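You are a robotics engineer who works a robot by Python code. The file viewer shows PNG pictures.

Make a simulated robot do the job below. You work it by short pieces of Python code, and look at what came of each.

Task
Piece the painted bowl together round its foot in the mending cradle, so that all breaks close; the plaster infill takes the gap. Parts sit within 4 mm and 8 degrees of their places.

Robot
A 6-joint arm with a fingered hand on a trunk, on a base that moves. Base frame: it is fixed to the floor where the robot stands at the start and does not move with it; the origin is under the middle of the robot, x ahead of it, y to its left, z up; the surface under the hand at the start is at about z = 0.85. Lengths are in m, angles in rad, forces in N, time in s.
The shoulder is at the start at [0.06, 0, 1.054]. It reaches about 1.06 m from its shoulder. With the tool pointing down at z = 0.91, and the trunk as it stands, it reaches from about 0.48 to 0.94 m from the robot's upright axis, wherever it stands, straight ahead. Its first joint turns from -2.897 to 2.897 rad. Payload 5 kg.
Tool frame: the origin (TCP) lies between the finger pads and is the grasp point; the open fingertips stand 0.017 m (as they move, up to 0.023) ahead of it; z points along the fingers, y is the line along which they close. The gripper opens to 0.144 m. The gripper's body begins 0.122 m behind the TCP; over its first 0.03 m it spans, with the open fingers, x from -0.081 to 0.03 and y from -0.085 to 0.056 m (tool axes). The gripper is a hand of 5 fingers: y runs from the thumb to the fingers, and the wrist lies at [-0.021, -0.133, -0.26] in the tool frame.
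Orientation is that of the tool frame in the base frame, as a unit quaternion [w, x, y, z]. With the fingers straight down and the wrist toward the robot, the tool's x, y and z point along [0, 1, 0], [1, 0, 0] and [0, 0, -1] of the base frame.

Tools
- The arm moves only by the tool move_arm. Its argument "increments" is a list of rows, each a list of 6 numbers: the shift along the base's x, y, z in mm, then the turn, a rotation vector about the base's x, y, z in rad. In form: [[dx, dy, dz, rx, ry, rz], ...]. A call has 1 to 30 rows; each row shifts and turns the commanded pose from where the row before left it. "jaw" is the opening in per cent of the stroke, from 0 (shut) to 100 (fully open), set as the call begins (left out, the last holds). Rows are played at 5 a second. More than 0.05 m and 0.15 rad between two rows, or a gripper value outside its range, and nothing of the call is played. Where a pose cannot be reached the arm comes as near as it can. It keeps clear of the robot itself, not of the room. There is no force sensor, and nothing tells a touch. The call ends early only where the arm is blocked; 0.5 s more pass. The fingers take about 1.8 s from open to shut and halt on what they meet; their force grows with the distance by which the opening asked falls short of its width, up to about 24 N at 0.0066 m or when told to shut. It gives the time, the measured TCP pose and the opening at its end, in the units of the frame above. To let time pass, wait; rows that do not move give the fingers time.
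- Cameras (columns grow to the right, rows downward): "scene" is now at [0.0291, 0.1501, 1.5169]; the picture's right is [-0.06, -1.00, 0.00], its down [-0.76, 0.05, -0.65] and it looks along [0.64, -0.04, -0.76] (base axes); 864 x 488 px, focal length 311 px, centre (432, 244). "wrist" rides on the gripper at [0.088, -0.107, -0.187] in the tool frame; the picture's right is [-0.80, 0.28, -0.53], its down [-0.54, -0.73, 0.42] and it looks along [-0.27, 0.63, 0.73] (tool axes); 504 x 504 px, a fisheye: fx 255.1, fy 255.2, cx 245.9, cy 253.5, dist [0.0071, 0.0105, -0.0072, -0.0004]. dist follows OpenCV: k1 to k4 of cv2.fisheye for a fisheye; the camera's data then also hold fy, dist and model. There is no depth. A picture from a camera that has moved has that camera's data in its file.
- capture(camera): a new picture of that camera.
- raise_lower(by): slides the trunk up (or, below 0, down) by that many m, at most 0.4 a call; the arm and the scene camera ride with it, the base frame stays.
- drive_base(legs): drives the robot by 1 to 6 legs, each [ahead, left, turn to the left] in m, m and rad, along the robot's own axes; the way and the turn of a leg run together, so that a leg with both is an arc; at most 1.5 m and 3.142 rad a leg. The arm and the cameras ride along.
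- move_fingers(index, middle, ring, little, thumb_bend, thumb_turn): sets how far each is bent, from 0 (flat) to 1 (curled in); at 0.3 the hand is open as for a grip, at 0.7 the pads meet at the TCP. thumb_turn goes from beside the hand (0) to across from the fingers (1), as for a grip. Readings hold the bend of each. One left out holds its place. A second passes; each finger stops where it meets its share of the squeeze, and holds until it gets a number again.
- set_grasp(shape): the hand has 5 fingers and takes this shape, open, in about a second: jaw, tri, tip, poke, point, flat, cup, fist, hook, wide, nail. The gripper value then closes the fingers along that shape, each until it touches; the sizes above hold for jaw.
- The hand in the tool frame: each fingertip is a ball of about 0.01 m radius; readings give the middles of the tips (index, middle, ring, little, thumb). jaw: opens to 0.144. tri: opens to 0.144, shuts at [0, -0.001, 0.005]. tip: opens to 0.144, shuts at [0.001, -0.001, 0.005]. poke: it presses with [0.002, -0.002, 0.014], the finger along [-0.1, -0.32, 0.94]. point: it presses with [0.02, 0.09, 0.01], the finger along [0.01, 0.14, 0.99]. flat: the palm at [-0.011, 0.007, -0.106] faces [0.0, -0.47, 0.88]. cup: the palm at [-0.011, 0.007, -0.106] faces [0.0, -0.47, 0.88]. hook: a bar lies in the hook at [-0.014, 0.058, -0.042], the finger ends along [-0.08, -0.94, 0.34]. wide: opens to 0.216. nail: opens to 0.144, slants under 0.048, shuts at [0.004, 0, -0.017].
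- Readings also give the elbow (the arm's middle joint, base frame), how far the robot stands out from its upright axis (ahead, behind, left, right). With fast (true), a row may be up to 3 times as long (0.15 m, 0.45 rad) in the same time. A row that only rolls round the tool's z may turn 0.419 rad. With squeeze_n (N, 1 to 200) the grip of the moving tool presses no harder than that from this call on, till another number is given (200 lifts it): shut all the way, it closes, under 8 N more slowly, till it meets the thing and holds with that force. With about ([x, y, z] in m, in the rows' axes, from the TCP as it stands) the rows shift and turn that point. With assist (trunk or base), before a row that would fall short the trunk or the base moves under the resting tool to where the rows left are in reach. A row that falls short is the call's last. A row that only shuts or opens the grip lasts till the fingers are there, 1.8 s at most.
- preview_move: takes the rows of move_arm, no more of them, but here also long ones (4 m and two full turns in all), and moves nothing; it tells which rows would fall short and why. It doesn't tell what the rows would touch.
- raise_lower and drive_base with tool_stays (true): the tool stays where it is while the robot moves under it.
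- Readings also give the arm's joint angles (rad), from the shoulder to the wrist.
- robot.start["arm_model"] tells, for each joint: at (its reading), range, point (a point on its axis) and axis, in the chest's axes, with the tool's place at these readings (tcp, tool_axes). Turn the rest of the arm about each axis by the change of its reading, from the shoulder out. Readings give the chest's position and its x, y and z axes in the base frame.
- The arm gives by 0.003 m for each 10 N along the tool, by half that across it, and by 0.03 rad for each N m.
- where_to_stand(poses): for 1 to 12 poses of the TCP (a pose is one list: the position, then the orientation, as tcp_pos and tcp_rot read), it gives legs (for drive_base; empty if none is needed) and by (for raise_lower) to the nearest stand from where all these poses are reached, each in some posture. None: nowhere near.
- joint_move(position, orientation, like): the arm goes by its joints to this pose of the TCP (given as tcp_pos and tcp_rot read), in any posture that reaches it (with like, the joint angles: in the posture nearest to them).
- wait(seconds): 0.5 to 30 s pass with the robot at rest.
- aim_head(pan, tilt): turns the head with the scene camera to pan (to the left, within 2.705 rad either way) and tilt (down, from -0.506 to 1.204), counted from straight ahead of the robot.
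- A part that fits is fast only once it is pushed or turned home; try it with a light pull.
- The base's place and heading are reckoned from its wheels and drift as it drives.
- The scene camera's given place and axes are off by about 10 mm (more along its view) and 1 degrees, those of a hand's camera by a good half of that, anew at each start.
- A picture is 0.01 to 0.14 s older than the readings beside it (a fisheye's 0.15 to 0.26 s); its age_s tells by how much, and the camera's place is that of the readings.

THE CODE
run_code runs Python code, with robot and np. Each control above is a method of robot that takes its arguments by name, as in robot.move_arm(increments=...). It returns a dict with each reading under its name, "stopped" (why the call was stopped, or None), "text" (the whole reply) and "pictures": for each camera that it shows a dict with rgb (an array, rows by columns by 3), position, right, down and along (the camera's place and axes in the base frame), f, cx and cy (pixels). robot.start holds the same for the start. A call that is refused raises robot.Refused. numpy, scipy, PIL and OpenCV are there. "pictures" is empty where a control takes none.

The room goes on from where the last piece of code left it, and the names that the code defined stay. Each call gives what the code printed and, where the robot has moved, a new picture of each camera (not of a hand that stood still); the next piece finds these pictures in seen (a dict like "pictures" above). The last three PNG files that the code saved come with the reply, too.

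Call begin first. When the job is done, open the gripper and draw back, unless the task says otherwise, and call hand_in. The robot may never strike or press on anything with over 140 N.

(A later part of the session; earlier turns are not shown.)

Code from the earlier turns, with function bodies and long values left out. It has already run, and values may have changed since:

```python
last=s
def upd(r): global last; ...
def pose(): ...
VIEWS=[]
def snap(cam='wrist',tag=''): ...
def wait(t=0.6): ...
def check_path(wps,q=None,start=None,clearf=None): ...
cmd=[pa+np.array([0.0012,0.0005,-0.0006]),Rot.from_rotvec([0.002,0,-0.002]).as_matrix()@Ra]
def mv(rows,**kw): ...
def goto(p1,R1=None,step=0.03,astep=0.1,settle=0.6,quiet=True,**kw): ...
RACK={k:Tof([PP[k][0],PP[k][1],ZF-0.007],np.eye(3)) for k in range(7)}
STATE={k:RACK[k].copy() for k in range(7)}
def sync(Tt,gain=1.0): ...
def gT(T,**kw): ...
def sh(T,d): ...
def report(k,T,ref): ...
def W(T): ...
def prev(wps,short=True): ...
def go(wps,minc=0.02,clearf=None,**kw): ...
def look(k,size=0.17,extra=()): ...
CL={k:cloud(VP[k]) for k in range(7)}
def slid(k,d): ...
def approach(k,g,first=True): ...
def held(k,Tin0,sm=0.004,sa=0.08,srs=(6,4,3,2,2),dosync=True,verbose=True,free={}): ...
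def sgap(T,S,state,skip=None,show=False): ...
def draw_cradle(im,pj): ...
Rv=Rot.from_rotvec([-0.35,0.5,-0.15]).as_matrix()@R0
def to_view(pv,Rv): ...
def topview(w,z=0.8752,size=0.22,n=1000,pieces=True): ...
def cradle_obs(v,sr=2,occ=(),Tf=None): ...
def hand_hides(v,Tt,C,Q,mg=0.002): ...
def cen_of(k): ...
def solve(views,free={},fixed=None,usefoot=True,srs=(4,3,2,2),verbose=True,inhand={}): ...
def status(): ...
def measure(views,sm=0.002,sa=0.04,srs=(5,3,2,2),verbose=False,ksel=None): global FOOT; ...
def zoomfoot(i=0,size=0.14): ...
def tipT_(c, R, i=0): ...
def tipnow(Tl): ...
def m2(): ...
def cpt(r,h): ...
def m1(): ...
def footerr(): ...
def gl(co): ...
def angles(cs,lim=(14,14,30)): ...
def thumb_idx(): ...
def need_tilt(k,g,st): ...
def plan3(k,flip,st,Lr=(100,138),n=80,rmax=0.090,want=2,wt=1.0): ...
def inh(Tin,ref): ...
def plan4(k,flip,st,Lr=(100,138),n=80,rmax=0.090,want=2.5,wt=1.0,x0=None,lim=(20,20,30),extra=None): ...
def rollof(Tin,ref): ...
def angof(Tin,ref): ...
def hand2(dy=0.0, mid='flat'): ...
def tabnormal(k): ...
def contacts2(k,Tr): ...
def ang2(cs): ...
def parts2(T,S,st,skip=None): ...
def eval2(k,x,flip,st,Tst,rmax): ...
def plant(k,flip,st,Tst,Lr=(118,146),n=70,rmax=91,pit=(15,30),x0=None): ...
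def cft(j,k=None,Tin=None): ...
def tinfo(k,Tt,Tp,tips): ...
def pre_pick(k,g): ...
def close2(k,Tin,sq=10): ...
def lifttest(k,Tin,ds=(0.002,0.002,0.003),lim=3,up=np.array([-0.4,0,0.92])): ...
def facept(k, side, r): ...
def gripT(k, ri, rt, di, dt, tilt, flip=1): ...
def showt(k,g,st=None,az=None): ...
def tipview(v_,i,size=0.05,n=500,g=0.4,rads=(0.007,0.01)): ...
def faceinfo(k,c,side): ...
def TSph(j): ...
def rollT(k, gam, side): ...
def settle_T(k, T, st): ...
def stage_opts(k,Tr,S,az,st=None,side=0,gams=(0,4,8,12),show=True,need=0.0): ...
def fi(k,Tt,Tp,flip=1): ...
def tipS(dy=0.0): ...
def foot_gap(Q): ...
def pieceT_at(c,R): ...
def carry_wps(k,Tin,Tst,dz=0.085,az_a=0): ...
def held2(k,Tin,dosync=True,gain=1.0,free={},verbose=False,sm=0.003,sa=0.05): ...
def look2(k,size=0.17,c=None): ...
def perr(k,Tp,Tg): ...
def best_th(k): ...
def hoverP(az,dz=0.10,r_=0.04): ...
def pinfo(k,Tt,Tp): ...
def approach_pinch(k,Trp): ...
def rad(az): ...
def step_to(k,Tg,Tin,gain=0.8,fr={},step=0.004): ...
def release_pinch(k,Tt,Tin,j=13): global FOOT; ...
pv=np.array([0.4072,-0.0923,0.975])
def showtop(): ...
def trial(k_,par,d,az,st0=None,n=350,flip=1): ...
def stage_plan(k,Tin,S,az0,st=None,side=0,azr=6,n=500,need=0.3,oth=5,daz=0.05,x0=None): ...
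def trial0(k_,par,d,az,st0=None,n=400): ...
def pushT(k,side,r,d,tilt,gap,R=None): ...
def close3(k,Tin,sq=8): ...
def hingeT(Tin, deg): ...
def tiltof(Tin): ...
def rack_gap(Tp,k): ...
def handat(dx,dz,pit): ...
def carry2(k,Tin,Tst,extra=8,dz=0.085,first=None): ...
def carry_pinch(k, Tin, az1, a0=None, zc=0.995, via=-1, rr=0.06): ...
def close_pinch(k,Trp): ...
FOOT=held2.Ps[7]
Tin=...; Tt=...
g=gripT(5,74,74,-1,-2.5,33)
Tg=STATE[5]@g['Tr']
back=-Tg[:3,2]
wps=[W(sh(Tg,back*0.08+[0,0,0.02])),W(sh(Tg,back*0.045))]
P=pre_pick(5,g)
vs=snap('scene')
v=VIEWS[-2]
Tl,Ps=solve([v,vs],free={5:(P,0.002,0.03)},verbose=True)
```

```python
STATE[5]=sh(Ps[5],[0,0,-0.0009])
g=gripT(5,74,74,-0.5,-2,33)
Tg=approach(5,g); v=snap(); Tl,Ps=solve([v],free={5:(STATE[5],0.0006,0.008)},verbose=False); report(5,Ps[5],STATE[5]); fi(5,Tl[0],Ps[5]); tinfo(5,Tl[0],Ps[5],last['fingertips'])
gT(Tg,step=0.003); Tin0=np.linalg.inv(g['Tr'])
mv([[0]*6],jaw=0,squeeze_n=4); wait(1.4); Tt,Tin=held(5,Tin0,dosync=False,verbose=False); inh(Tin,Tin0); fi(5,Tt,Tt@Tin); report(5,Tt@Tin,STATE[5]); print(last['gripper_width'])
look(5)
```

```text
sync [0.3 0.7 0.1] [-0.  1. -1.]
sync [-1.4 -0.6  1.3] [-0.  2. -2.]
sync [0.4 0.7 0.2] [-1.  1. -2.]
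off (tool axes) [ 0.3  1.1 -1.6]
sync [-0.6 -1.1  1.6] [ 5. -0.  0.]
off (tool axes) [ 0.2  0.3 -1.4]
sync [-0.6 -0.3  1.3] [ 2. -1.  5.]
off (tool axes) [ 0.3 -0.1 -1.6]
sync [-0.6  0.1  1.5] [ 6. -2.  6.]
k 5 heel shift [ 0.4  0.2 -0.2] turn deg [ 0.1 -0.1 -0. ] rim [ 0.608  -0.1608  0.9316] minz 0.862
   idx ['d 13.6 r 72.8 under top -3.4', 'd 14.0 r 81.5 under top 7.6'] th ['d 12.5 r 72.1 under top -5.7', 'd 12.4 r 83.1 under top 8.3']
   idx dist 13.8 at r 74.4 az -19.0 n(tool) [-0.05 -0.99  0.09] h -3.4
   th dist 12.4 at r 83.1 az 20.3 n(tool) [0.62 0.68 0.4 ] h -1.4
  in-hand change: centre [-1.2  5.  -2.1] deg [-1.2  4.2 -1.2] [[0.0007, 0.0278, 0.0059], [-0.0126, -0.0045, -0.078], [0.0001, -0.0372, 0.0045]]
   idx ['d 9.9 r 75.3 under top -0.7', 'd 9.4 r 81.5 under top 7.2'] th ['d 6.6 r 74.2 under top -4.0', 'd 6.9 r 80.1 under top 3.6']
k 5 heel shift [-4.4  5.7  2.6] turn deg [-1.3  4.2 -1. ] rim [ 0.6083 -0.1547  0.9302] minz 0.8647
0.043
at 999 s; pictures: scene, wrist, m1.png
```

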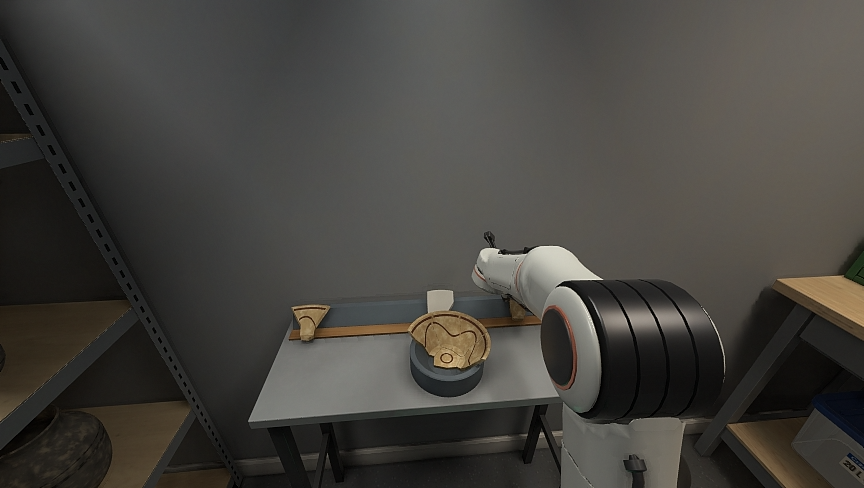

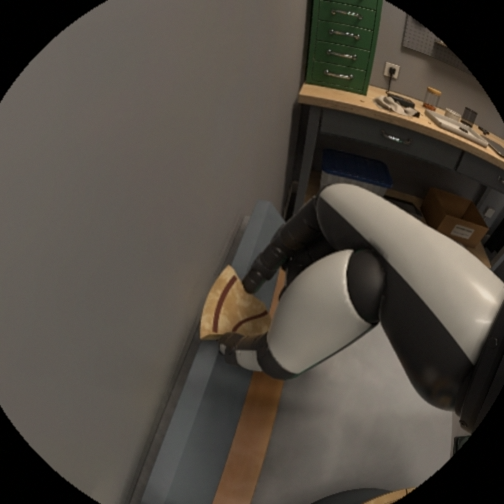

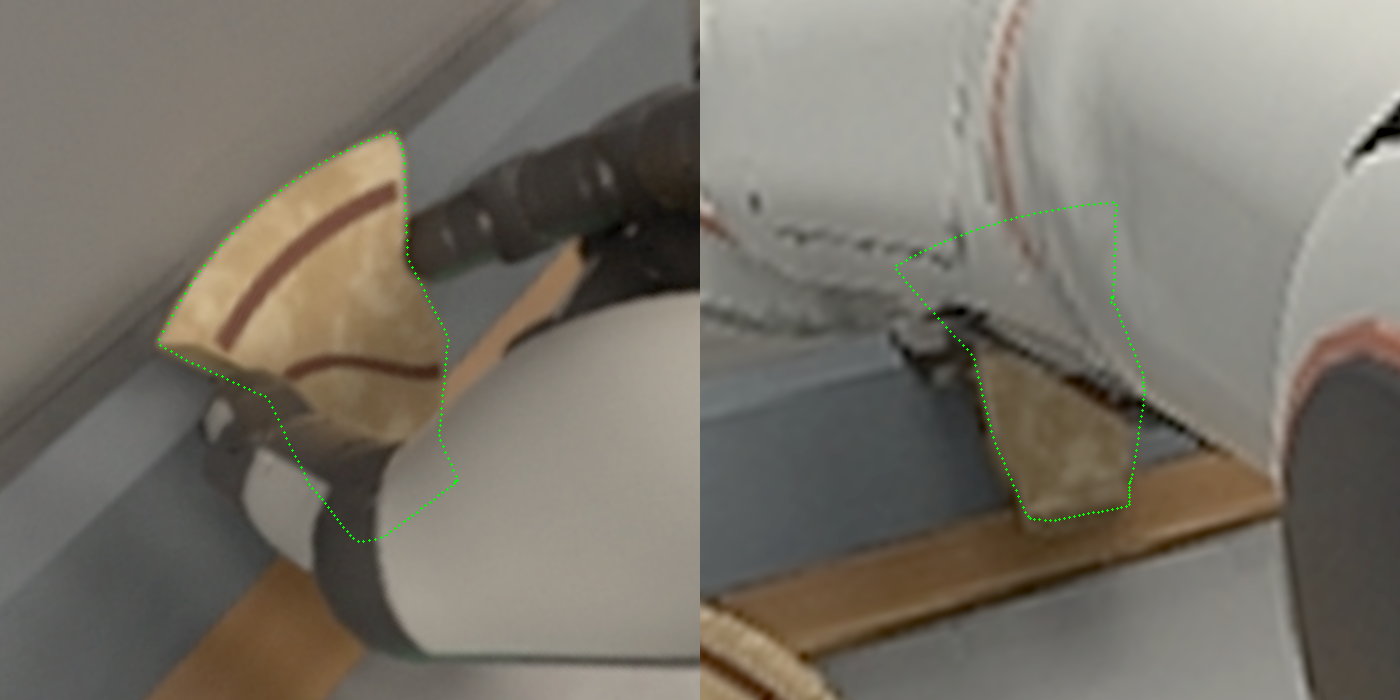

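```python
Tin_a=Tin.copy(); print((cmd[0]-Tt[:3,3])*1000,(pose()[0]-cmd[0])*1000)
goto(cmd[0]-cmd[1][:,2]*0.002,step=0.002); Tt,Tin=held(5,Tin,dosync=True,verbose=False); inh(Tin,Tin_a); report(5,Tt@Tin,STATE[5]); sgap(Tt,tipS(0),STATE,5,True)
for d in (0.008,0.012):
    Tp=sh(slid(5,d),[0,0.005,0.0005]); gT(Tp@np.linalg.inv(Tin),step=0.002,astep=0.03); Tt,Tin=held(5,Tin,dosync=True,verbose=False); inh(Tin,Tin_a); report(5,Tt@Tin,STATE[5]); fi(5,Tt,Tt@Tin); sgap(Tt,tipS(0),STATE,5,True)
look(5)
```

```text
[ 0.4648 -1.1363 -2.9594] [0.5637 2.1231 3.3443]
sync [-0.1  1.1  0.2] [-3.  1.  2.]
  in-hand change: centre [ 0.5 -0.2 -0.2] deg [ 0.4 -1.  -0.3] [[0.0007, 0.0278, 0.0059], [-0.0126, -0.0045, -0.078], [0.0001, -0.0372, 0.0045]]
k 5 heel shift [-4.   5.8  0.8] turn deg [-1.   3.2 -1.4] rim [ 0.6077 -0.1553  0.9294] minz 0.8629
[(1, np.float64(1.0)), (0, np.float64(1.4)), (25, np.float64(7.8)), (32, np.float64(9.9)), (2, np.float64(14.9))]
sync [ 1.1 -0.8  0.9] [ -2. -13.  -2.]
  in-hand change: centre [ 1.6 -0.1 -0.3] deg [ 0.5 -3.1 -1.6] [[0.001, 0.0268, 0.0053], [-0.0126, -0.0045, -0.078], [0.0009, -0.037, 0.0044]]
k 5 heel shift [-4.   5.2 -0.5] turn deg [ 0.2  4.  -1.3] rim [ 0.6085 -0.1572  0.9273] minz 0.8618
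   idx ['d 8.6 r 75.2 under top -2.0', 'd 8.4 r 80.6 under top 4.9'] th ['d 6.5 r 73.1 under top -6.0', 'd 7.8 r 79.4 under top 2.1']
[(0, np.float64(-0.1)), (1, np.float64(0.7)), (25, np.float64(5.2)), (32, np.float64(9.6)), (2, np.float64(12.0))]
sync [-0.8 -1.1 -0.6] [-7.  4. -6.]
  in-hand change: centre [ 1.7 -0.8  0.8] deg [ 0.6 -4.5 -1.3] [[0.0009, 0.0285, 0.0061], [-0.0126, -0.0045, -0.078], [0.0009, -0.0363, 0.0041]]
k 5 heel shift [-11.9   3.2   0. ] turn deg [-0.1  8.6 -0. ] rim [ 0.6056 -0.1576  0.9229] minz 0.8623
   idx ['d 9.6 r 75.4 under top 0.0', 'd 9.1 r 81.3 under top 7.7'] th ['d 6.5 r 73.1 under top -5.0', 'd 7.8 r 79.4 under top 3.1']
[(0, np.float64(0.4)), (1, np.float64(2.9)), (25, np.float64(5.9)), (32, np.float64(10.7)), (2, np.float64(12.0))]
at 1004 s; pictures: scene, wrist, m1.png
```

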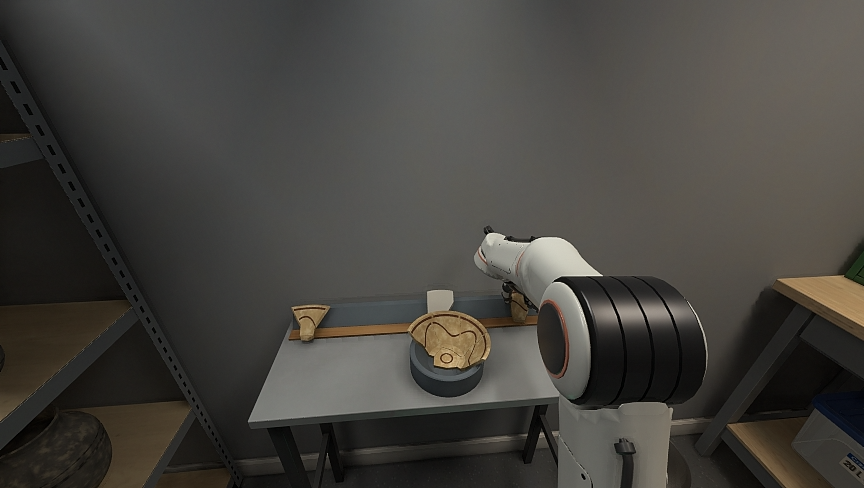

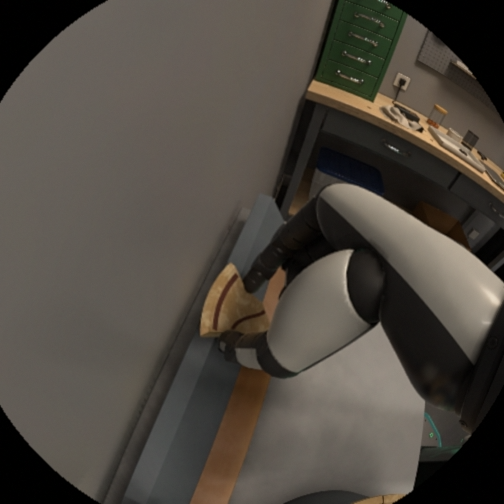

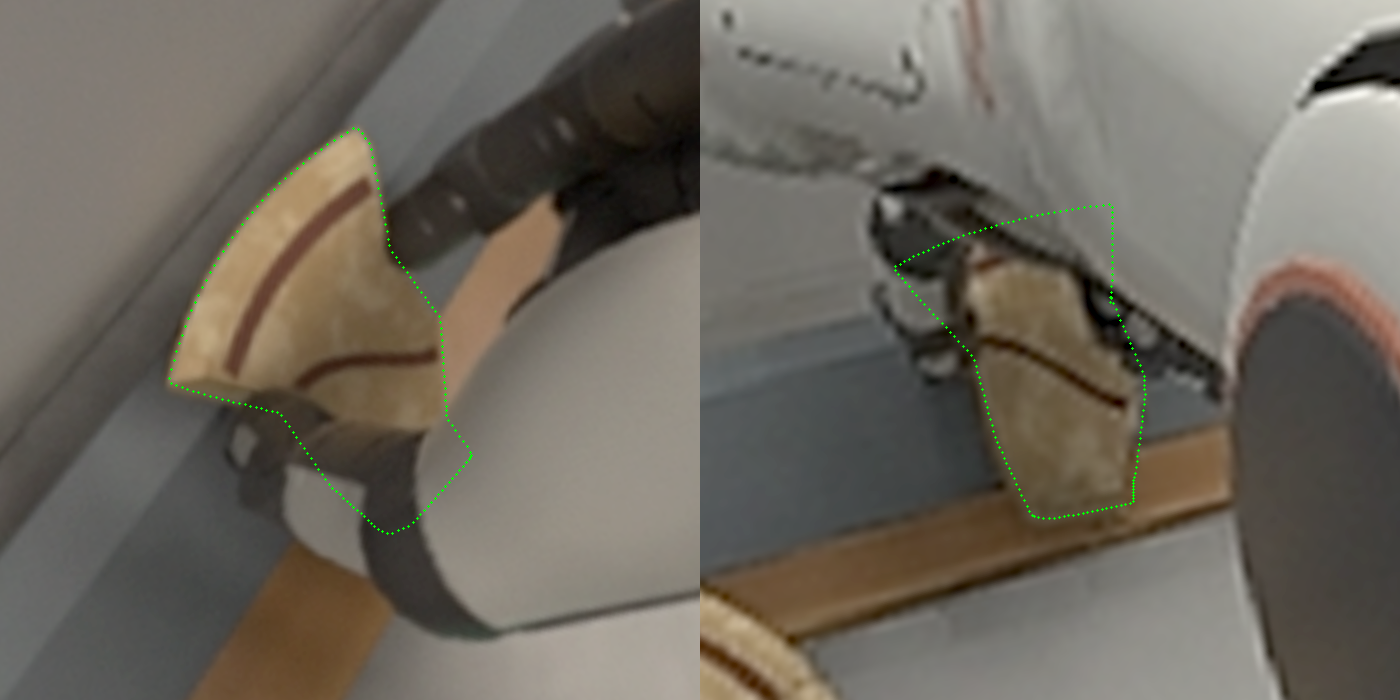

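```python
for d in (0.016,0.020,0.0235):
    Tp=sh(slid(5,d),[0,0.0035,0.0008]); gT(Tp@np.linalg.inv(Tin),step=0.002,astep=0.03); Tt,Tin=held(5,Tin,dosync=True,verbose=False); inh(Tin,Tin_a); report(5,Tt@Tin,STATE[5]); print(parts2(Tt,tipS(0),STATE,5))
P5=Tt@Tin
g=gripT(5,73,73,7,3,32)
mv([[0]*6]*3,jaw=float(g['jo'])); wait(1.2); v=snap(); vs=snap('scene'); Tl,Ps=solve([v,vs],free={5:(P5,0.002,0.03)},verbose=False); sync(Tl[0]); report(5,Ps[5],RACK[5]); STATE[5]=Ps[5]; look2(5,0.17)
```

```text
sync [ 0.8 -0.3  0.7] [-0.  4.  3.]
  in-hand change: centre [ 1.7 -1.3  1.3] deg [ 0.  -6.7 -1.8] [[0.0001, 0.0286, 0.0064], [-0.0126, -0.0045, -0.078], [0.0016, -0.0354, 0.0041]]
k 5 heel shift [-14.1   2.7   0.8] turn deg [-0.5 10.4 -0.1] rim [ 0.6053 -0.1578  0.9216] minz 0.863
{'wall': 26.2, 'rack': 0.3}
sync [-0.3  0.9 -0.3] [1. 2. 0.]
  in-hand change: centre [ 0.8 -2.   1.7] deg [-1.1 -6.8 -1.3] [[0.0001, 0.0286, 0.0064], [-0.0126, -0.0045, -0.078], [-0.0003, -0.0341, 0.0034]]
k 5 heel shift [-21.1   3.1   0.9] turn deg [-0.8 14.5  0.9] rim [ 0.6023 -0.1561  0.9168] minz 0.863
{'wall': 14.0, 'rack': 0.9}
sync [-0.2 -0.1  0.4] [-3.  2. -2.]
  in-hand change: centre [ 0.9 -1.7  2.6] deg [-2.9 -8.1 -1.7] [[0.0001, 0.0286, 0.0064], [-0.0126, -0.0045, -0.078], [-0.0003, -0.0341, 0.0034]]
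k 5 heel shift [-22.8   2.9   1.1] turn deg [-1.8 15.3 -0.1] rim [ 0.6014 -0.1563  0.916 ] minz 0.8632
{'wall': 6.1, 'rack': 1.6}
sync [-0.1  0.2 -3.8] [-0.  5. -0.]
k 5 heel shift [-22.1   2.5   1.9] turn deg [-1.  14.8  0.7] rim [ 0.6018 -0.1565  0.9168] minz 0.8638
at 1011 s; pictures: scene, wrist, m1.png
```

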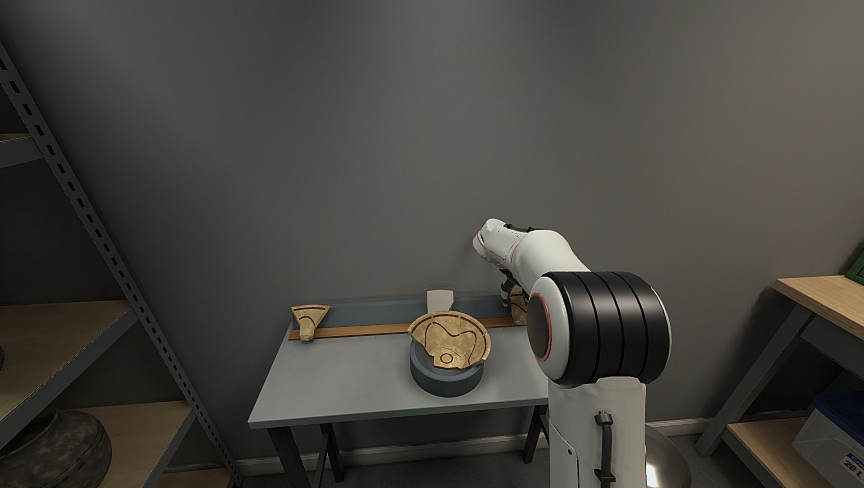

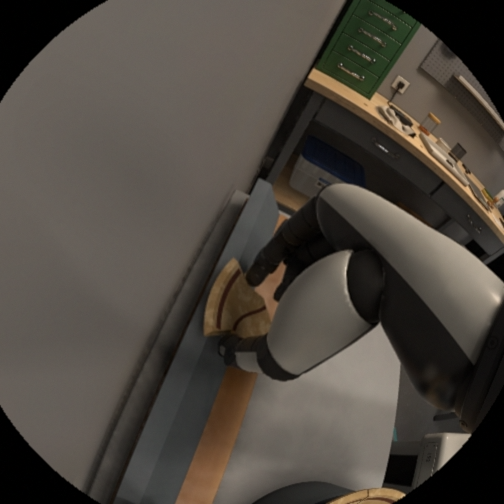

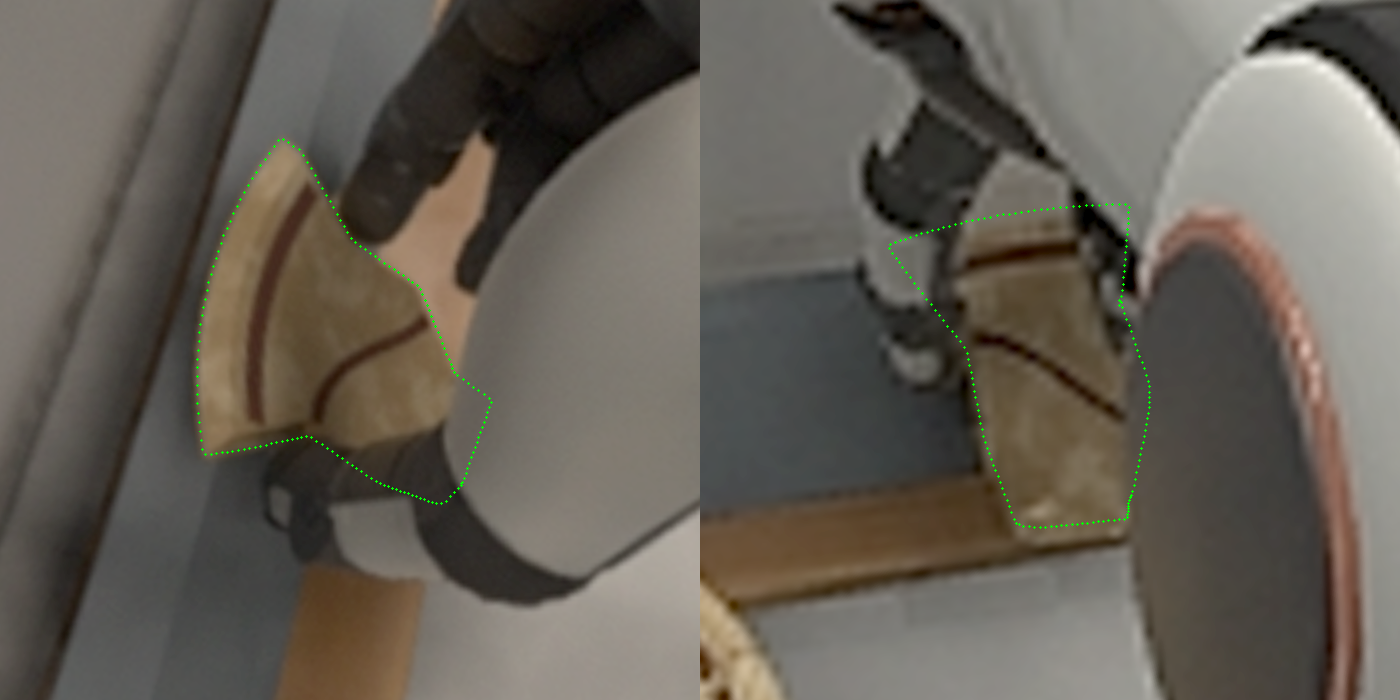

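```python
goto(cmd[0]-cmd[1][:,2]*0.02+[-0.004,0,0],step=0.005)
Tg=STATE[5]@g['Tr']; back=-Tg[:3,2]; go([W(sh(Tg,back*0.05+[-0.01,0,0]))],minc=0.003,clearf=cft(g['jo']),step=0.01)
v=snap(); vs=snap('scene'); Tl,Ps=solve([v,vs],free={5:(sh(STATE[5],[0,0,-0.0018]),0.002,0.03)},verbose=True); sync(Tl[0]); report(5,Ps[5],RACK[5]); look2(5,0.17)
```

```text
obs [(0, 2, 22, 0.4), (0, 3, 5, 0.3), (0, 6, 47, 0.6), (0, 5, 138, 0.4), (1, 1, 69, 0.3), (1, 2, 70, 0.5), (1, 4, 73, 0.4), (1, 6, 59, 0.4), (1, 7, 54, 0.2), (1, -1, 85, 0.2)]
cam corr [[-0.4, 0.0, -0.7, -0.5, -0.9, 1.4], [0.1, 0.0, -0.0, -0.4, 0.2, 0.4]]
piece 5 shift mm [-0.7  0.3  0.7] turn deg [-0.3  0.2 -0. ] sd [0.3 0.4 0.8 0.3 0.3 0.2]
sync [-0.2  1.1 -2. ] [ 1. -4.  7.]
k 5 heel shift [-22.8   2.6   0.9] turn deg [-1.3 15.   0.6] rim [ 0.6012 -0.1561  0.9156] minz 0.8628
at 1015 s; pictures: scene, wrist, m1.png
```

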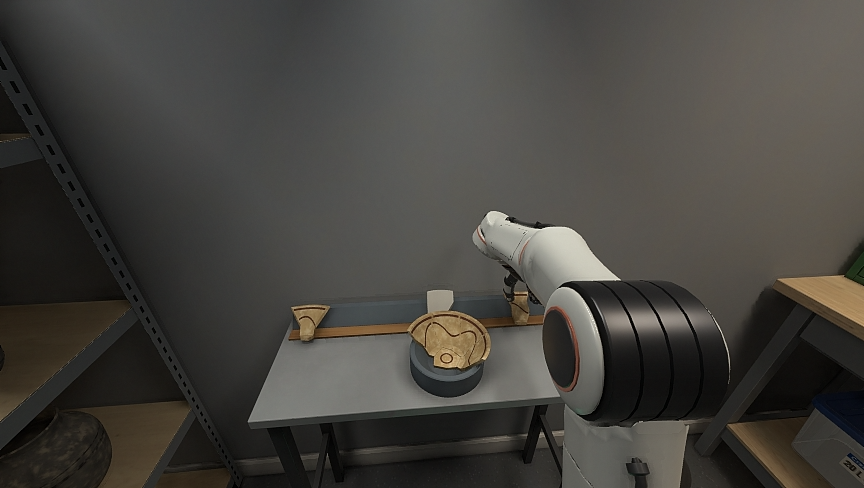

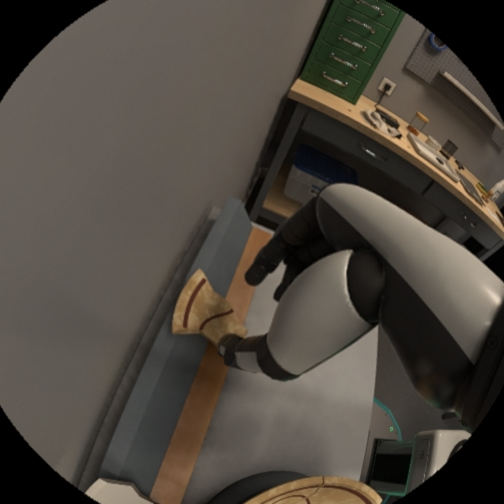

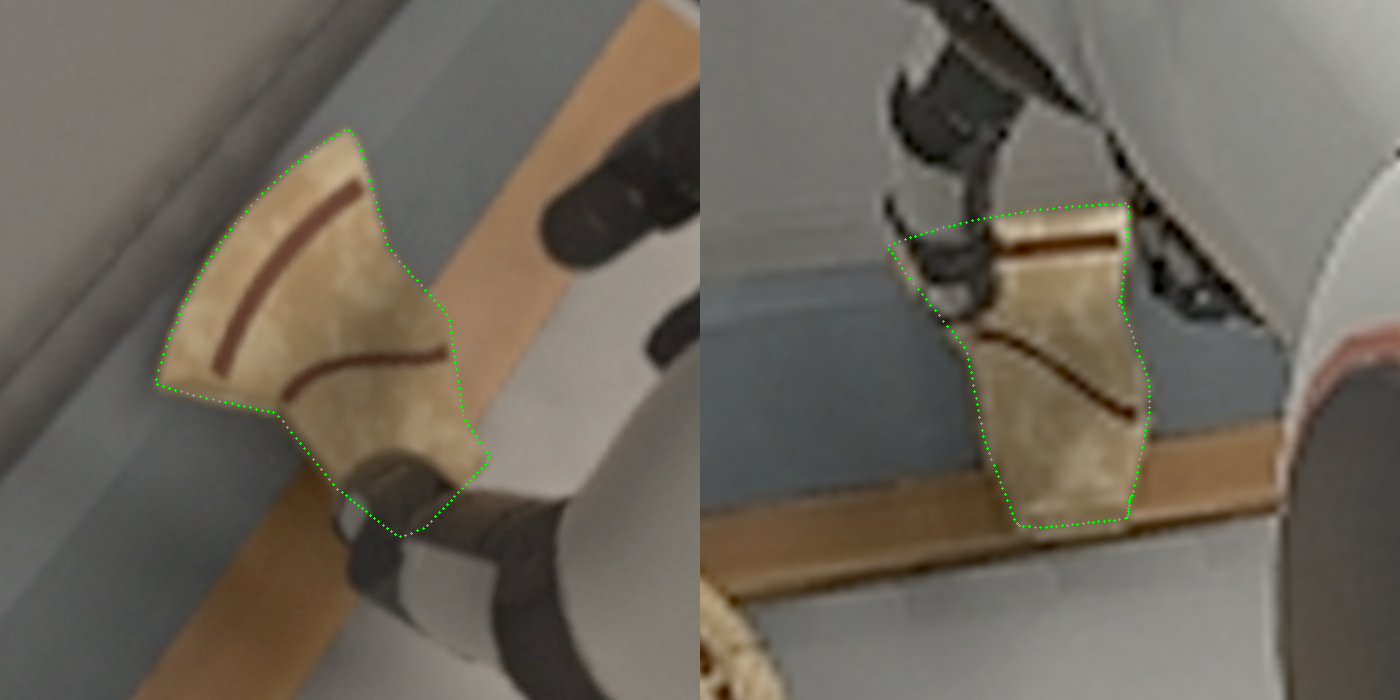

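```python
STATE[5]=sh(Ps[5],[0,0,-0.0006])
for par in ((73,73,7,3,32),(72,72,7,3,32),(71,71,7,3.5,32),(70,70,7,3.5,32)):
    g=gripT(5,*par); print(par,g['A'].round(0),'hinge',g['hinge'].round(4),parts2(STATE[5]@g['Tr'],TSph(g['jo']),STATE,5))
for par in ((72,72,7,3,32),(73,73,7,3,32)):
    g=trial(5,par,None,150,n=400)
```

```text
(73, 73, 7, 3, 32) [8. 7.] hinge [0.0688 0.     0.0379] {'wall': 18.4, 'table': 32.7, 'rack': 1.7}
(72, 72, 7, 3, 32) [8. 7.] hinge [0.0677 0.     0.0366] {'wall': 19.8, 'table': 31.7, 'rack': 2.2}
(71, 71, 7, 3.5, 32) [8. 7.] hinge [0.0666 0.     0.0351] {'wall': 21.4, 'table': 30.8, 'rack': 2.8}
(70, 70, 7, 3.5, 32) [8. 7.] hinge [0.0654 0.     0.0338] {'wall': 22.8, 'table': 29.9, 'rack': 3.3}
5 (72, 72, 7, 3, 32) slid None A [8. 7.] hinge x 68 {'wall': 19.8, 'table': 31.7, 'rack': 2.2}
   x [156.   12.9  -1.7   0.9   2.3   1. ] cost 10.7 com up 9.2 tab z 1.8 {'cradle': 0.3, 1: 5.3, 2: 14.0, 4: 12.1, 6: 13.2} foot 0.6 rest 0.4 az 159.5
5 (73, 73, 7, 3, 32) slid None A [8. 7.] hinge x 69 {'wall': 18.4, 'table': 32.7, 'rack': 1.7}
   x [153.9   9.4   0.5   2.    3.    0. ] cost 11.3 com up 9.0 tab z 3.3 {'cradle': 0.3, 1: 16.0, 2: 24.3, 4: 23.3, 6: 18.1} foot 0.8 rest 0.0 az 157.6
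at 1015 s; pictures: none, as the robot has not moved
```

```python
for par in ((73,73,6,2,32),(73,73,6,2,28),(74,74,6,1.5,30)):
    g=gripT(5,*par); print(par,parts2(STATE[5]@g['Tr'],TSph(g['jo']),STATE,5))
    for az0 in (150,162):
        stage_plan(5,np.linalg.inv(g['Tr']),TSph(g['jc']+2),az0,n=600,x0=np.array([az0,12,0,0,0,0.]))
```

```text
(73, 73, 6, 2, 32) {'wall': 18.1, 'table': 33.6, 'rack': 2.1}
   x [156.   13.1  -0.3   2.   -1.3   0. ] cost 8.5 com up 7.5 tab z 0.1 {'cradle': 0.3, 1: 5.5, 2: 14.2, 4: 12.1, 6: 16.1} foot 0.7 rest -0.2 az 156.2
   x [159.8  12.7  -1.9   0.3   2.2   0. ] cost 7.3 com up 7.3 tab z -0.0 {'cradle': 0.4, 1: 6.0, 2: 17.0, 4: 9.0, 6: 10.4} foot 0.7 rest 0.9 az 163.2
(73, 73, 6, 2, 28) {'wall': 3.8, 'table': 33.7, 'rack': 2.1}
   x [155.5  13.2  -1.4   1.3   0.2   0. ] cost 8.0 com up 7.5 tab z -0.0 {'cradle': 0.3, 1: 13.2, 2: 24.3, 4: 16.9, 6: 16.7} foot 0.6 rest -0.0 az 157.1
   x [161.9  12.2  -0.    0.9  -0.7   0. ] cost 7.0 com up 7.0 tab z -0.0 {'cradle': 0.3, 1: 14.9, 4: 15.9, 6: 11.2} foot 0.6 rest 0.9 az 162.6
(74, 74, 6, 1.5, 30) {'wall': 9.3, 'table': 34.6, 'rack': 1.5}
   x [156.   12.   -1.2   1.4  -0.    0. ] cost 7.3 com up 7.0 tab z -0.0 {'cradle': 0.3, 1: 12.7, 2: 24.1, 4: 15.8, 6: 18.1} foot 0.7 rest -0.0 az 157.2
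   x [160.7  11.5  -0.4   1.1   0.1   0. ] cost 6.6 com up 6.6 tab z -0.0 {'cradle': 0.4, 1: 13.9, 4: 15.1, 6: 13.3} foot 0.9 rest 0.8 az 162.1
at 1015 s; pictures: none, as the robot has not moved
```

```python
g=gripT(5,73.5,73.5,6.5,2.3,30.5); print(parts2(STATE[5]@g['Tr'],TSph(g['jo']),STATE,5))
Tg=approach(5,g); v=snap(); Tl,Ps=solve([v],free={5:(STATE[5],0.0006,0.008)},verbose=False); report(5,Ps[5],STATE[5]); fi(5,Tl[0],Ps[5]); tinfo(5,Tl[0],Ps[5],last['fingertips'])
```

```text
{'wall': 12.1, 'table': 33.6, 'rack': 1.6}
sync [-0.3 -0.9  0.4] [ 2. -0. -4.]
sync [0.3 0.9 0.3] [ 1.  0. -3.]
sync [-0.8 -0.6  0.3] [2. 2. 6.]
off (tool axes) [0.3 0.7 0.8]
sync [ 0.5 -0.6 -0.7] [ 0. -5. -4.]
off (tool axes) [-0.7  0.2 -0.7]
sync [-0.8 -0.2  0.5] [ 3.  3. -4.]
off (tool axes) [-0.3  0.  -1.1]
sync [-0.6 -0.   1. ] [-6.  1.  2.]
code16:13: RuntimeWarning: divide by zero encountered in divide
  return (r-b)/(r+1)
k 5 heel shift [ 0.2 -0.4  0.5] turn deg [ 0.1 -0.   0. ] rim [ 0.6015 -0.1567  0.9154] minz 0.8626
   idx ['d 14.4 r 72.6 under top 4.7', 'd 14.8 r 81.8 under top 16.4'] th ['d 12.5 r 72.5 under top 0.4', 'd 12.0 r 83.3 under top 14.2']
   idx dist 14.4 at r 72.5 az -19.7 n(tool) [-0.14 -0.99 -0.04] h -8.7
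   th dist 12.5 at r 72.6 az 19.9 n(tool) [-0.06  1.   -0.05] h -5.1
at 1023 s; pictures: scene, wrist
```

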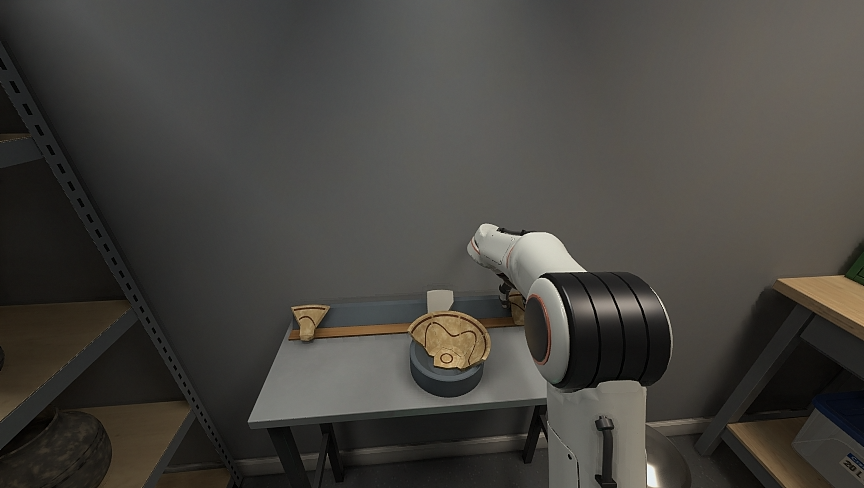

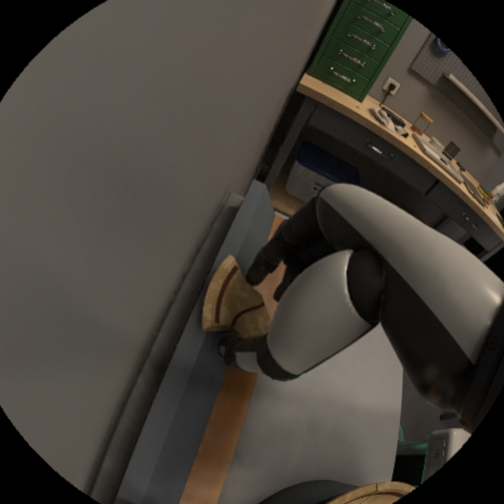

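```python
gT(sh(Tg,[-0.0005,0,0]),step=0.003); Tin=np.linalg.inv(g['Tr'])
Tt,Tin=close3(5,Tin,8); print(last['gripper_width'])
Tt,Tin=lifttest(5,Tin); fi(5,Tt,Tt@Tin); look(5)
```

```text
in-hand change: centre [-1.1  0.6  0.3] deg [ 0.7  0.3 -0.7] [[0.0001, 0.0317, 0.0061], [-0.0116, -0.0054, -0.0782], [0.0006, -0.0344, 0.0038]]
   idx ['d 9.1 r 74.7 under top 8.1', 'd 9.2 r 80.5 under top 15.5'] th ['d 8.3 r 74.3 under top 3.9', 'd 7.9 r 81.5 under top 13.0']
  in-hand change: centre [-1.1  0.8  0.5] deg [ 0.8  0.2 -0.1] [[0.0007, 0.032, 0.0063], [-0.0111, -0.0025, -0.0832], [-0.0002, -0.0327, 0.0037]]
   idx ['d 9.7 r 75.0 under top 8.5', 'd 9.4 r 81.1 under top 16.3'] th ['d 6.5 r 74.1 under top 4.3', 'd 6.9 r 80.0 under top 11.8']
0.045
err mm [ 5.   2.  -1.1] mrad [-6.  2.  4.]
  in-hand change: centre [ 0.1 -0.  -0.2] deg [-0.2 -0.4 -0.1] [[0.0007, 0.032, 0.0063], [-0.0111, -0.0025, -0.0832], [-0.0002, -0.0327, 0.0037]]
  minz 0.8641 0.045
  in-hand change: centre [ 0.  -0.1 -0.3] deg [-0.1 -0.4 -0.1] [[0.0007, 0.032, 0.0063], [-0.0111, -0.0025, -0.0832], [-0.0002, -0.0327, 0.0037]]
  minz 0.8649 0.045
  in-hand change: centre [ 0.  -0.2 -0.2] deg [-0.3 -0.3 -0.1] [[0.0007, 0.032, 0.0063], [-0.0111, -0.0025, -0.0832], [-0.0002, -0.0327, 0.0037]]
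  minz 0.8681 0.045
   idx dist 9.5 at r 75.1 az -18.7 n(tool) [-0.11 -0.99 -0.06] h -8.8
   th dist 6.6 at r 74.0 az 19.4 n(tool) [-0.07  0.99 -0.08] h -4.7
   idx ['d 9.5 r 75.0 under top 8.5', 'd 9.3 r 81.0 under top 16.1'] th ['d 6.6 r 74.1 under top 3.8', 'd 7.0 r 80.1 under top 11.5']
at 1032 s; pictures: scene, wrist, m1.png
```

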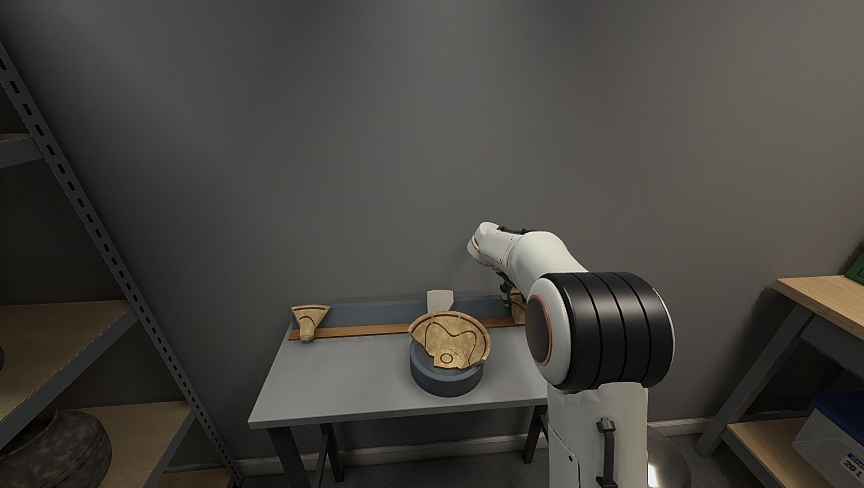

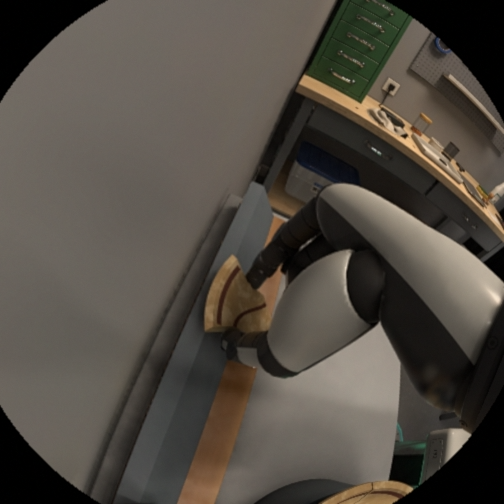

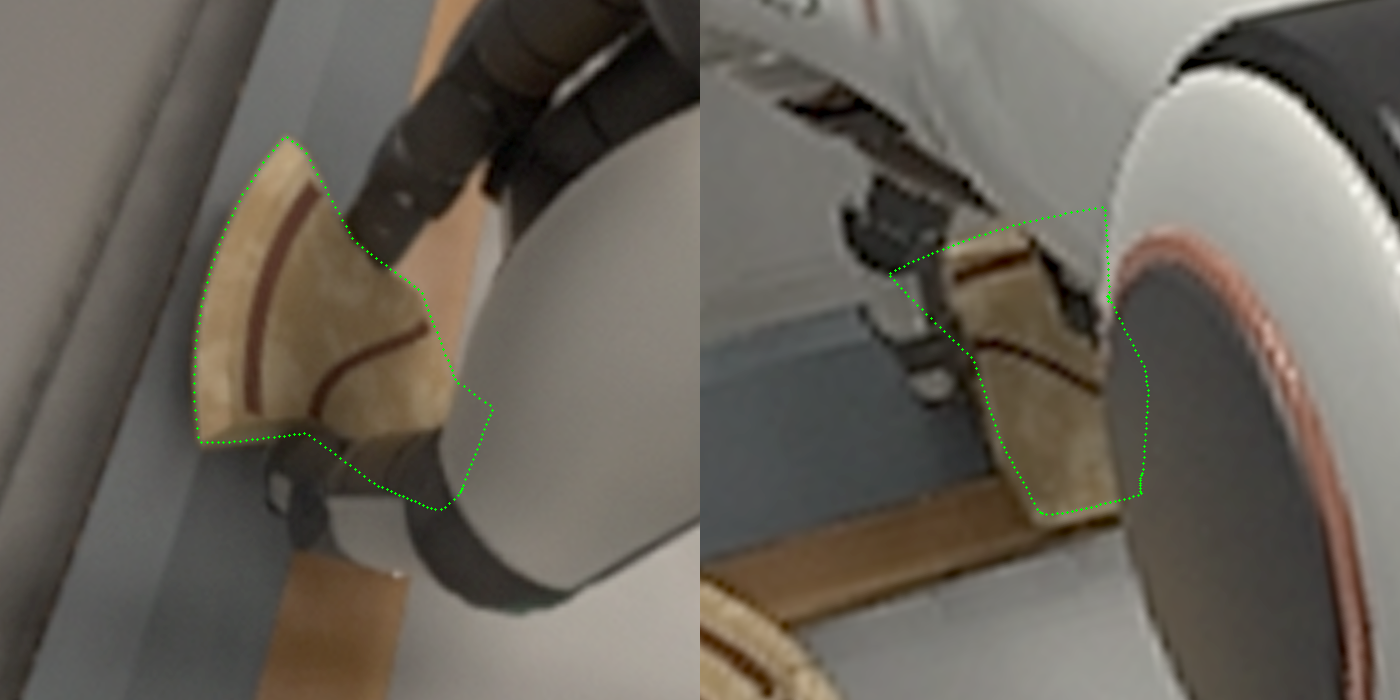

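```python
Tin_a=Tin.copy(); sync(Tt)
goto(cmd[0]+[-0.012,0,0.015],step=0.004); Tt,Tin=held(5,Tin,verbose=False); inh(Tin,Tin_a); fi(5,Tt,Tt@Tin)
Tst=stage_plan(5,Tin,tipS(0.002),160,n=700,azr=4,x0=np.array([160,12,0,1,0,0.]))
wps=carry_wps(5,Tin,Tst,dz=0.095); w2=carry2(5,Tin,Tst,extra=-5,dz=0.1)
allw=wps[:2]+w2
print(check_path(allw[1:],start=allw[0],clearf=cft(35,5,Tin)),prev(allw+[W(Tst@np.linalg.inv(Tin))]))
for w in allw: print(w[0].round(3), round(float(np.degrees(np.arccos(-w[1][2,2])))))
```

```text
sync [ 2.  -0.  -1.1] [-5.  2.  2.]
sync [ 0.3 -0.1  0.4] [-0. -0. -0.]
  in-hand change: centre [ 0.2  0.2 -0.3] deg [-0.7 -0.2 -0.4] [[0.0007, 0.032, 0.0063], [-0.0111, -0.0025, -0.0832], [-0.0002, -0.0327, 0.0037]]
   idx ['d 9.6 r 75.0 under top 8.7', 'd 9.4 r 81.1 under top 16.4'] th ['d 6.4 r 73.7 under top 2.6', 'd 7.2 r 79.7 under top 10.3']
   x [158.7  13.7  -0.4   1.4  -0.2   0. ] cost 7.7 com up 7.7 tab z -0.0 {'cradle': 0.3, 1: 8.3, 2: 19.7, 4: 10.9, 6: 14.3} foot 0.7 rest 0.5 az 160.0
{'clear': 0.0217, 'ikerr': 0.0, 'jump': 0.52, 'm5': 0.4, 'q': array([ 0.1676,  0.4673,  0.    ,  1.5309,  0.0441,  2.1315, -1.9642])} every row is in reach
[ 0.53  -0.158  0.949] 15
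[ 0.489 -0.158  1.028] 30
[0.451 0.072 1.028] 39
[0.441 0.101 1.024] 39
[0.416 0.117 1.021] 39
[0.387 0.113 1.017] 39
[0.367 0.09  1.013] 39
[0.352 0.096 0.956] 44
at 1034 s; pictures: scene, wrist
```

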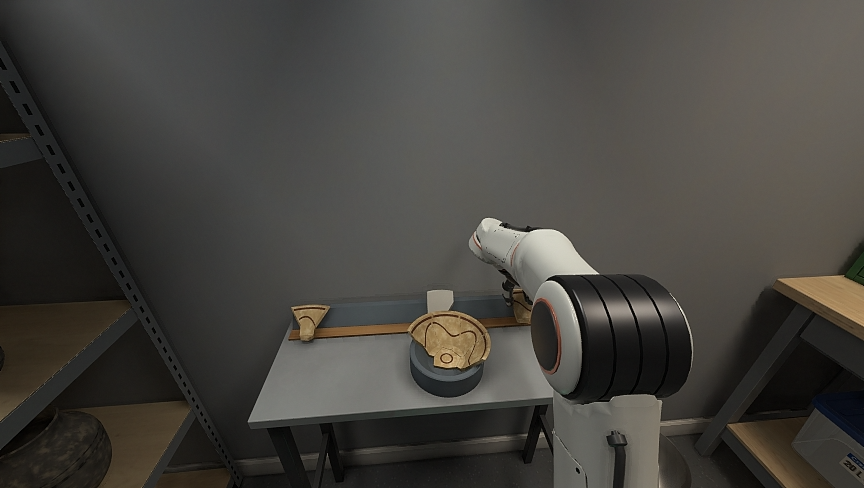

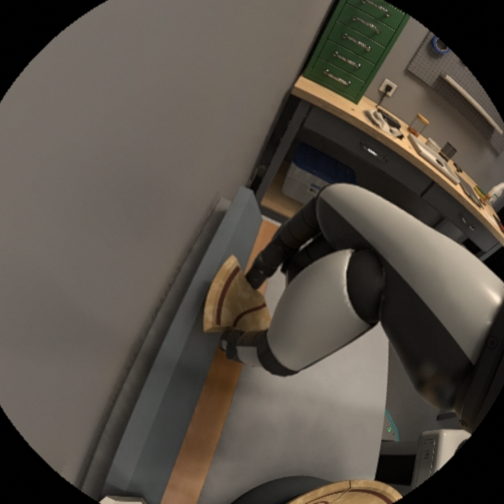

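```python
w2=carry2(5,Tin,Tst,extra=-9,dz=0.1); allw=wps[:2]+w2; Tin_a=Tin.copy()
print(check_path(allw[1:],start=allw[0],clearf=cft(35,5,Tin)))
goto(*allw[0],step=0.008,settle=0); go(allw[1:3],minc=0.012,clearf=cft(35,5,Tin),step=0.015,astep=0.06)
Tt,Tin=held(5,Tin,verbose=False); inh(Tin,Tin_a); fi(5,Tt,Tt@Tin)
if angof(Tin,Tin_a)<3:
    go(allw[3:],minc=0.012,clearf=cft(35,5,Tin),step=0.012,astep=0.06)
    Tt,Tin=held2(5,Tin); inh(Tin,Tin_a); fi(5,Tt,Tt@Tin); perr(5,Tt@Tin,sh(Tst,[0,0,0.035])); look2(5,0.2)
```

```text
{'clear': 0.0217, 'ikerr': 0.0, 'jump': 0.42, 'm5': 0.47, 'q': array([ 0.1676,  0.4673,  0.    ,  1.5309,  0.0441,  2.1315, -1.9642])}
sync [ 0.   0.9 -0.1] [7. 0. 2.]
  in-hand change: centre [ 0.2 -0.4 -0.8] deg [ 0.1  0.1 -0.4] [[0.0007, 0.032, 0.0063], [-0.0111, -0.0025, -0.0832], [-0.0002, -0.0327, 0.0037]]
   idx ['d 9.2 r 75.1 under top 7.9', 'd 9.0 r 80.9 under top 15.3'] th ['d 6.7 r 73.2 under top 1.3', 'd 7.9 r 79.7 under top 9.6']
sync [-2.1  0.3 -0. ] [-2. -2.  4.]
  in-hand change: centre [-0.7 -0.7 -0.4] deg [1.4 0.1 0.1] [[0.0007, 0.032, 0.0063], [-0.0111, -0.0025, -0.0832], [-0.0013, -0.0338, 0.0037]]
   idx ['d 9.0 r 75.6 under top 8.2', 'd 8.5 r 81.2 under top 15.4'] th ['d 8.3 r 73.3 under top 3.1', 'd 8.7 r 80.8 under top 12.6']
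   piece err: centre [-1.3  0.8 -0.5] tab [-1.4  0.  -0.3] deg [-1.4  0.3  0.7] {'cradle': 20.9, 'foot': 29.6, 4: 20.0, 6: 20.0}
at 1057 s; pictures: scene, wrist, m1.png
```

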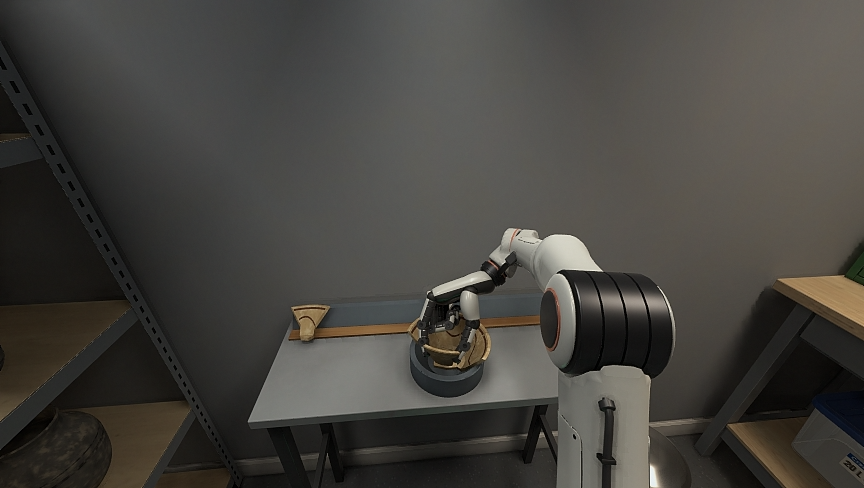

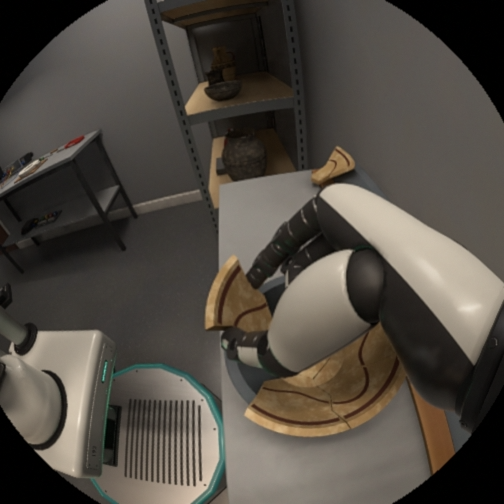

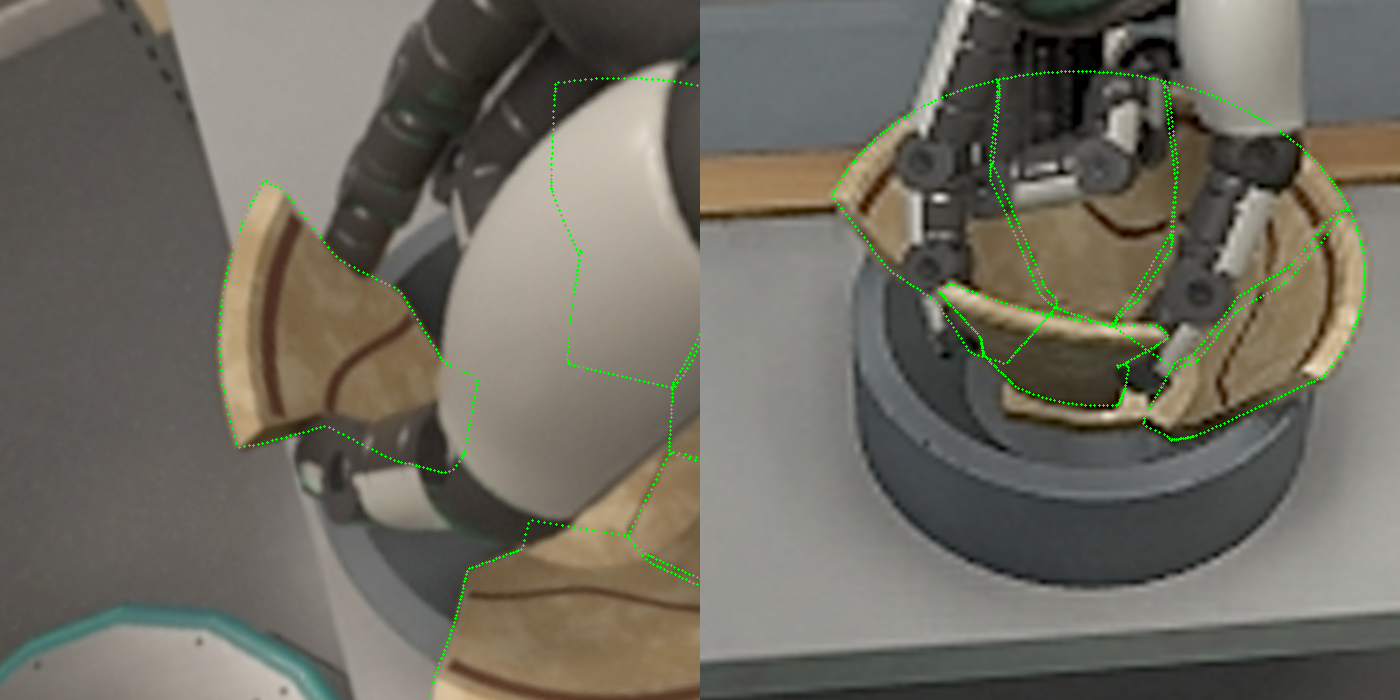

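```python
Tst=stage_plan(5,Tin,tipS(0.002),159,n=500,azr=3,x0=stage_plan.x,oth=8)
fr={7:(FOOT,0.0007,0.015),1:(STATE[1],0.0006,0.01),4:(STATE[4],0.0006,0.01)}
for dz in (0.02,0.011,0.0055):
    Tt,Tin=step_to(5,sh(Tst,[0,0,dz]),Tin,fr=fr,step=0.005); print('   hand',parts2(Tt,tipS(0.0),STATE,5))
look2(5,0.18)
```

```text
x [160.9  12.2   0.    1.2  -3.5   0. ] cost 7.0 com up 7.0 tab z -0.0 {'cradle': 0.3, 1: 12.0, 2: 24.5, 4: 12.8, 6: 14.2} foot 0.7 rest 0.3 az 158.9
sync [1.  1.4 0.2] [ 5.  7. -5.]
   piece err: centre [0.9 1.3 0.3] tab [ 0.5  1.5 -0. ] deg [ 0.3  0.5 -0.3] {'cradle': 12.4, 'foot': 15.1, 4: 20.0, 6: 20.0}
  in-hand change: centre [0.  0.1 0. ] deg [ 0.  -0.1  0. ] [[0.0007, 0.032, 0.0063], [-0.0111, -0.0025, -0.0832], [-0.0013, -0.0338, 0.0037]]
     foot [-1.8  0.9]  k1 moved [-0.   0.1  0.1]  k4 moved [0.1 0.2 0.1]
   hand {'cradle': 20.1, 1: 26.9, 4: 26.6, 6: 28.4}
sync [-0.7  1.2 -0.5] [-0.  1.  1.]
   piece err: centre [-0.6  1.1 -0.3] tab [-0.6  1.1 -0.3] deg [-0.  -0.1  0. ] {'cradle': 6.0, 'foot': 6.3, 4: 20.0, 6: 20.0}
  in-hand change: centre [-0.1  0.   0.2] deg [-0.   0.1  0. ] [[0.0007, 0.032, 0.0063], [-0.0111, -0.0025, -0.0832], [-0.0013, -0.0338, 0.0037]]
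     foot [-1.7  0.9]  k1 moved [-0.   0.1  0.1]  k4 moved [0.2 0.2 0.2]
   hand {'cradle': 10.3, 1: 20.8, 4: 21.0, 6: 22.7}
sync [0.3 0.7 0.1] [-1. -1.  1.]
   piece err: centre [-0.   0.8  0.1] tab [-0.4  0.5 -0. ] deg [-0.1  0.3 -0.6] {'cradle': 3.4, 'foot': 2.3, 4: 20.0, 6: 20.0}
  in-hand change: centre [ 0.3  0.  -0.1] deg [ 0.  -0.3 -0.7] [[0.0007, 0.032, 0.0063], [-0.0111, -0.0025, -0.0832], [-0.0005, -0.0331, 0.0048]]
     foot [-1.7  1. ]  k1 moved [-0.1 -0.1  0.1]  k4 moved [0.2 0.2 0.2]
   hand {'cradle': 5.3, 1: 16.1, 4: 16.5, 6: 19.3}
at 1061 s; pictures: scene, wrist, m1.png
```

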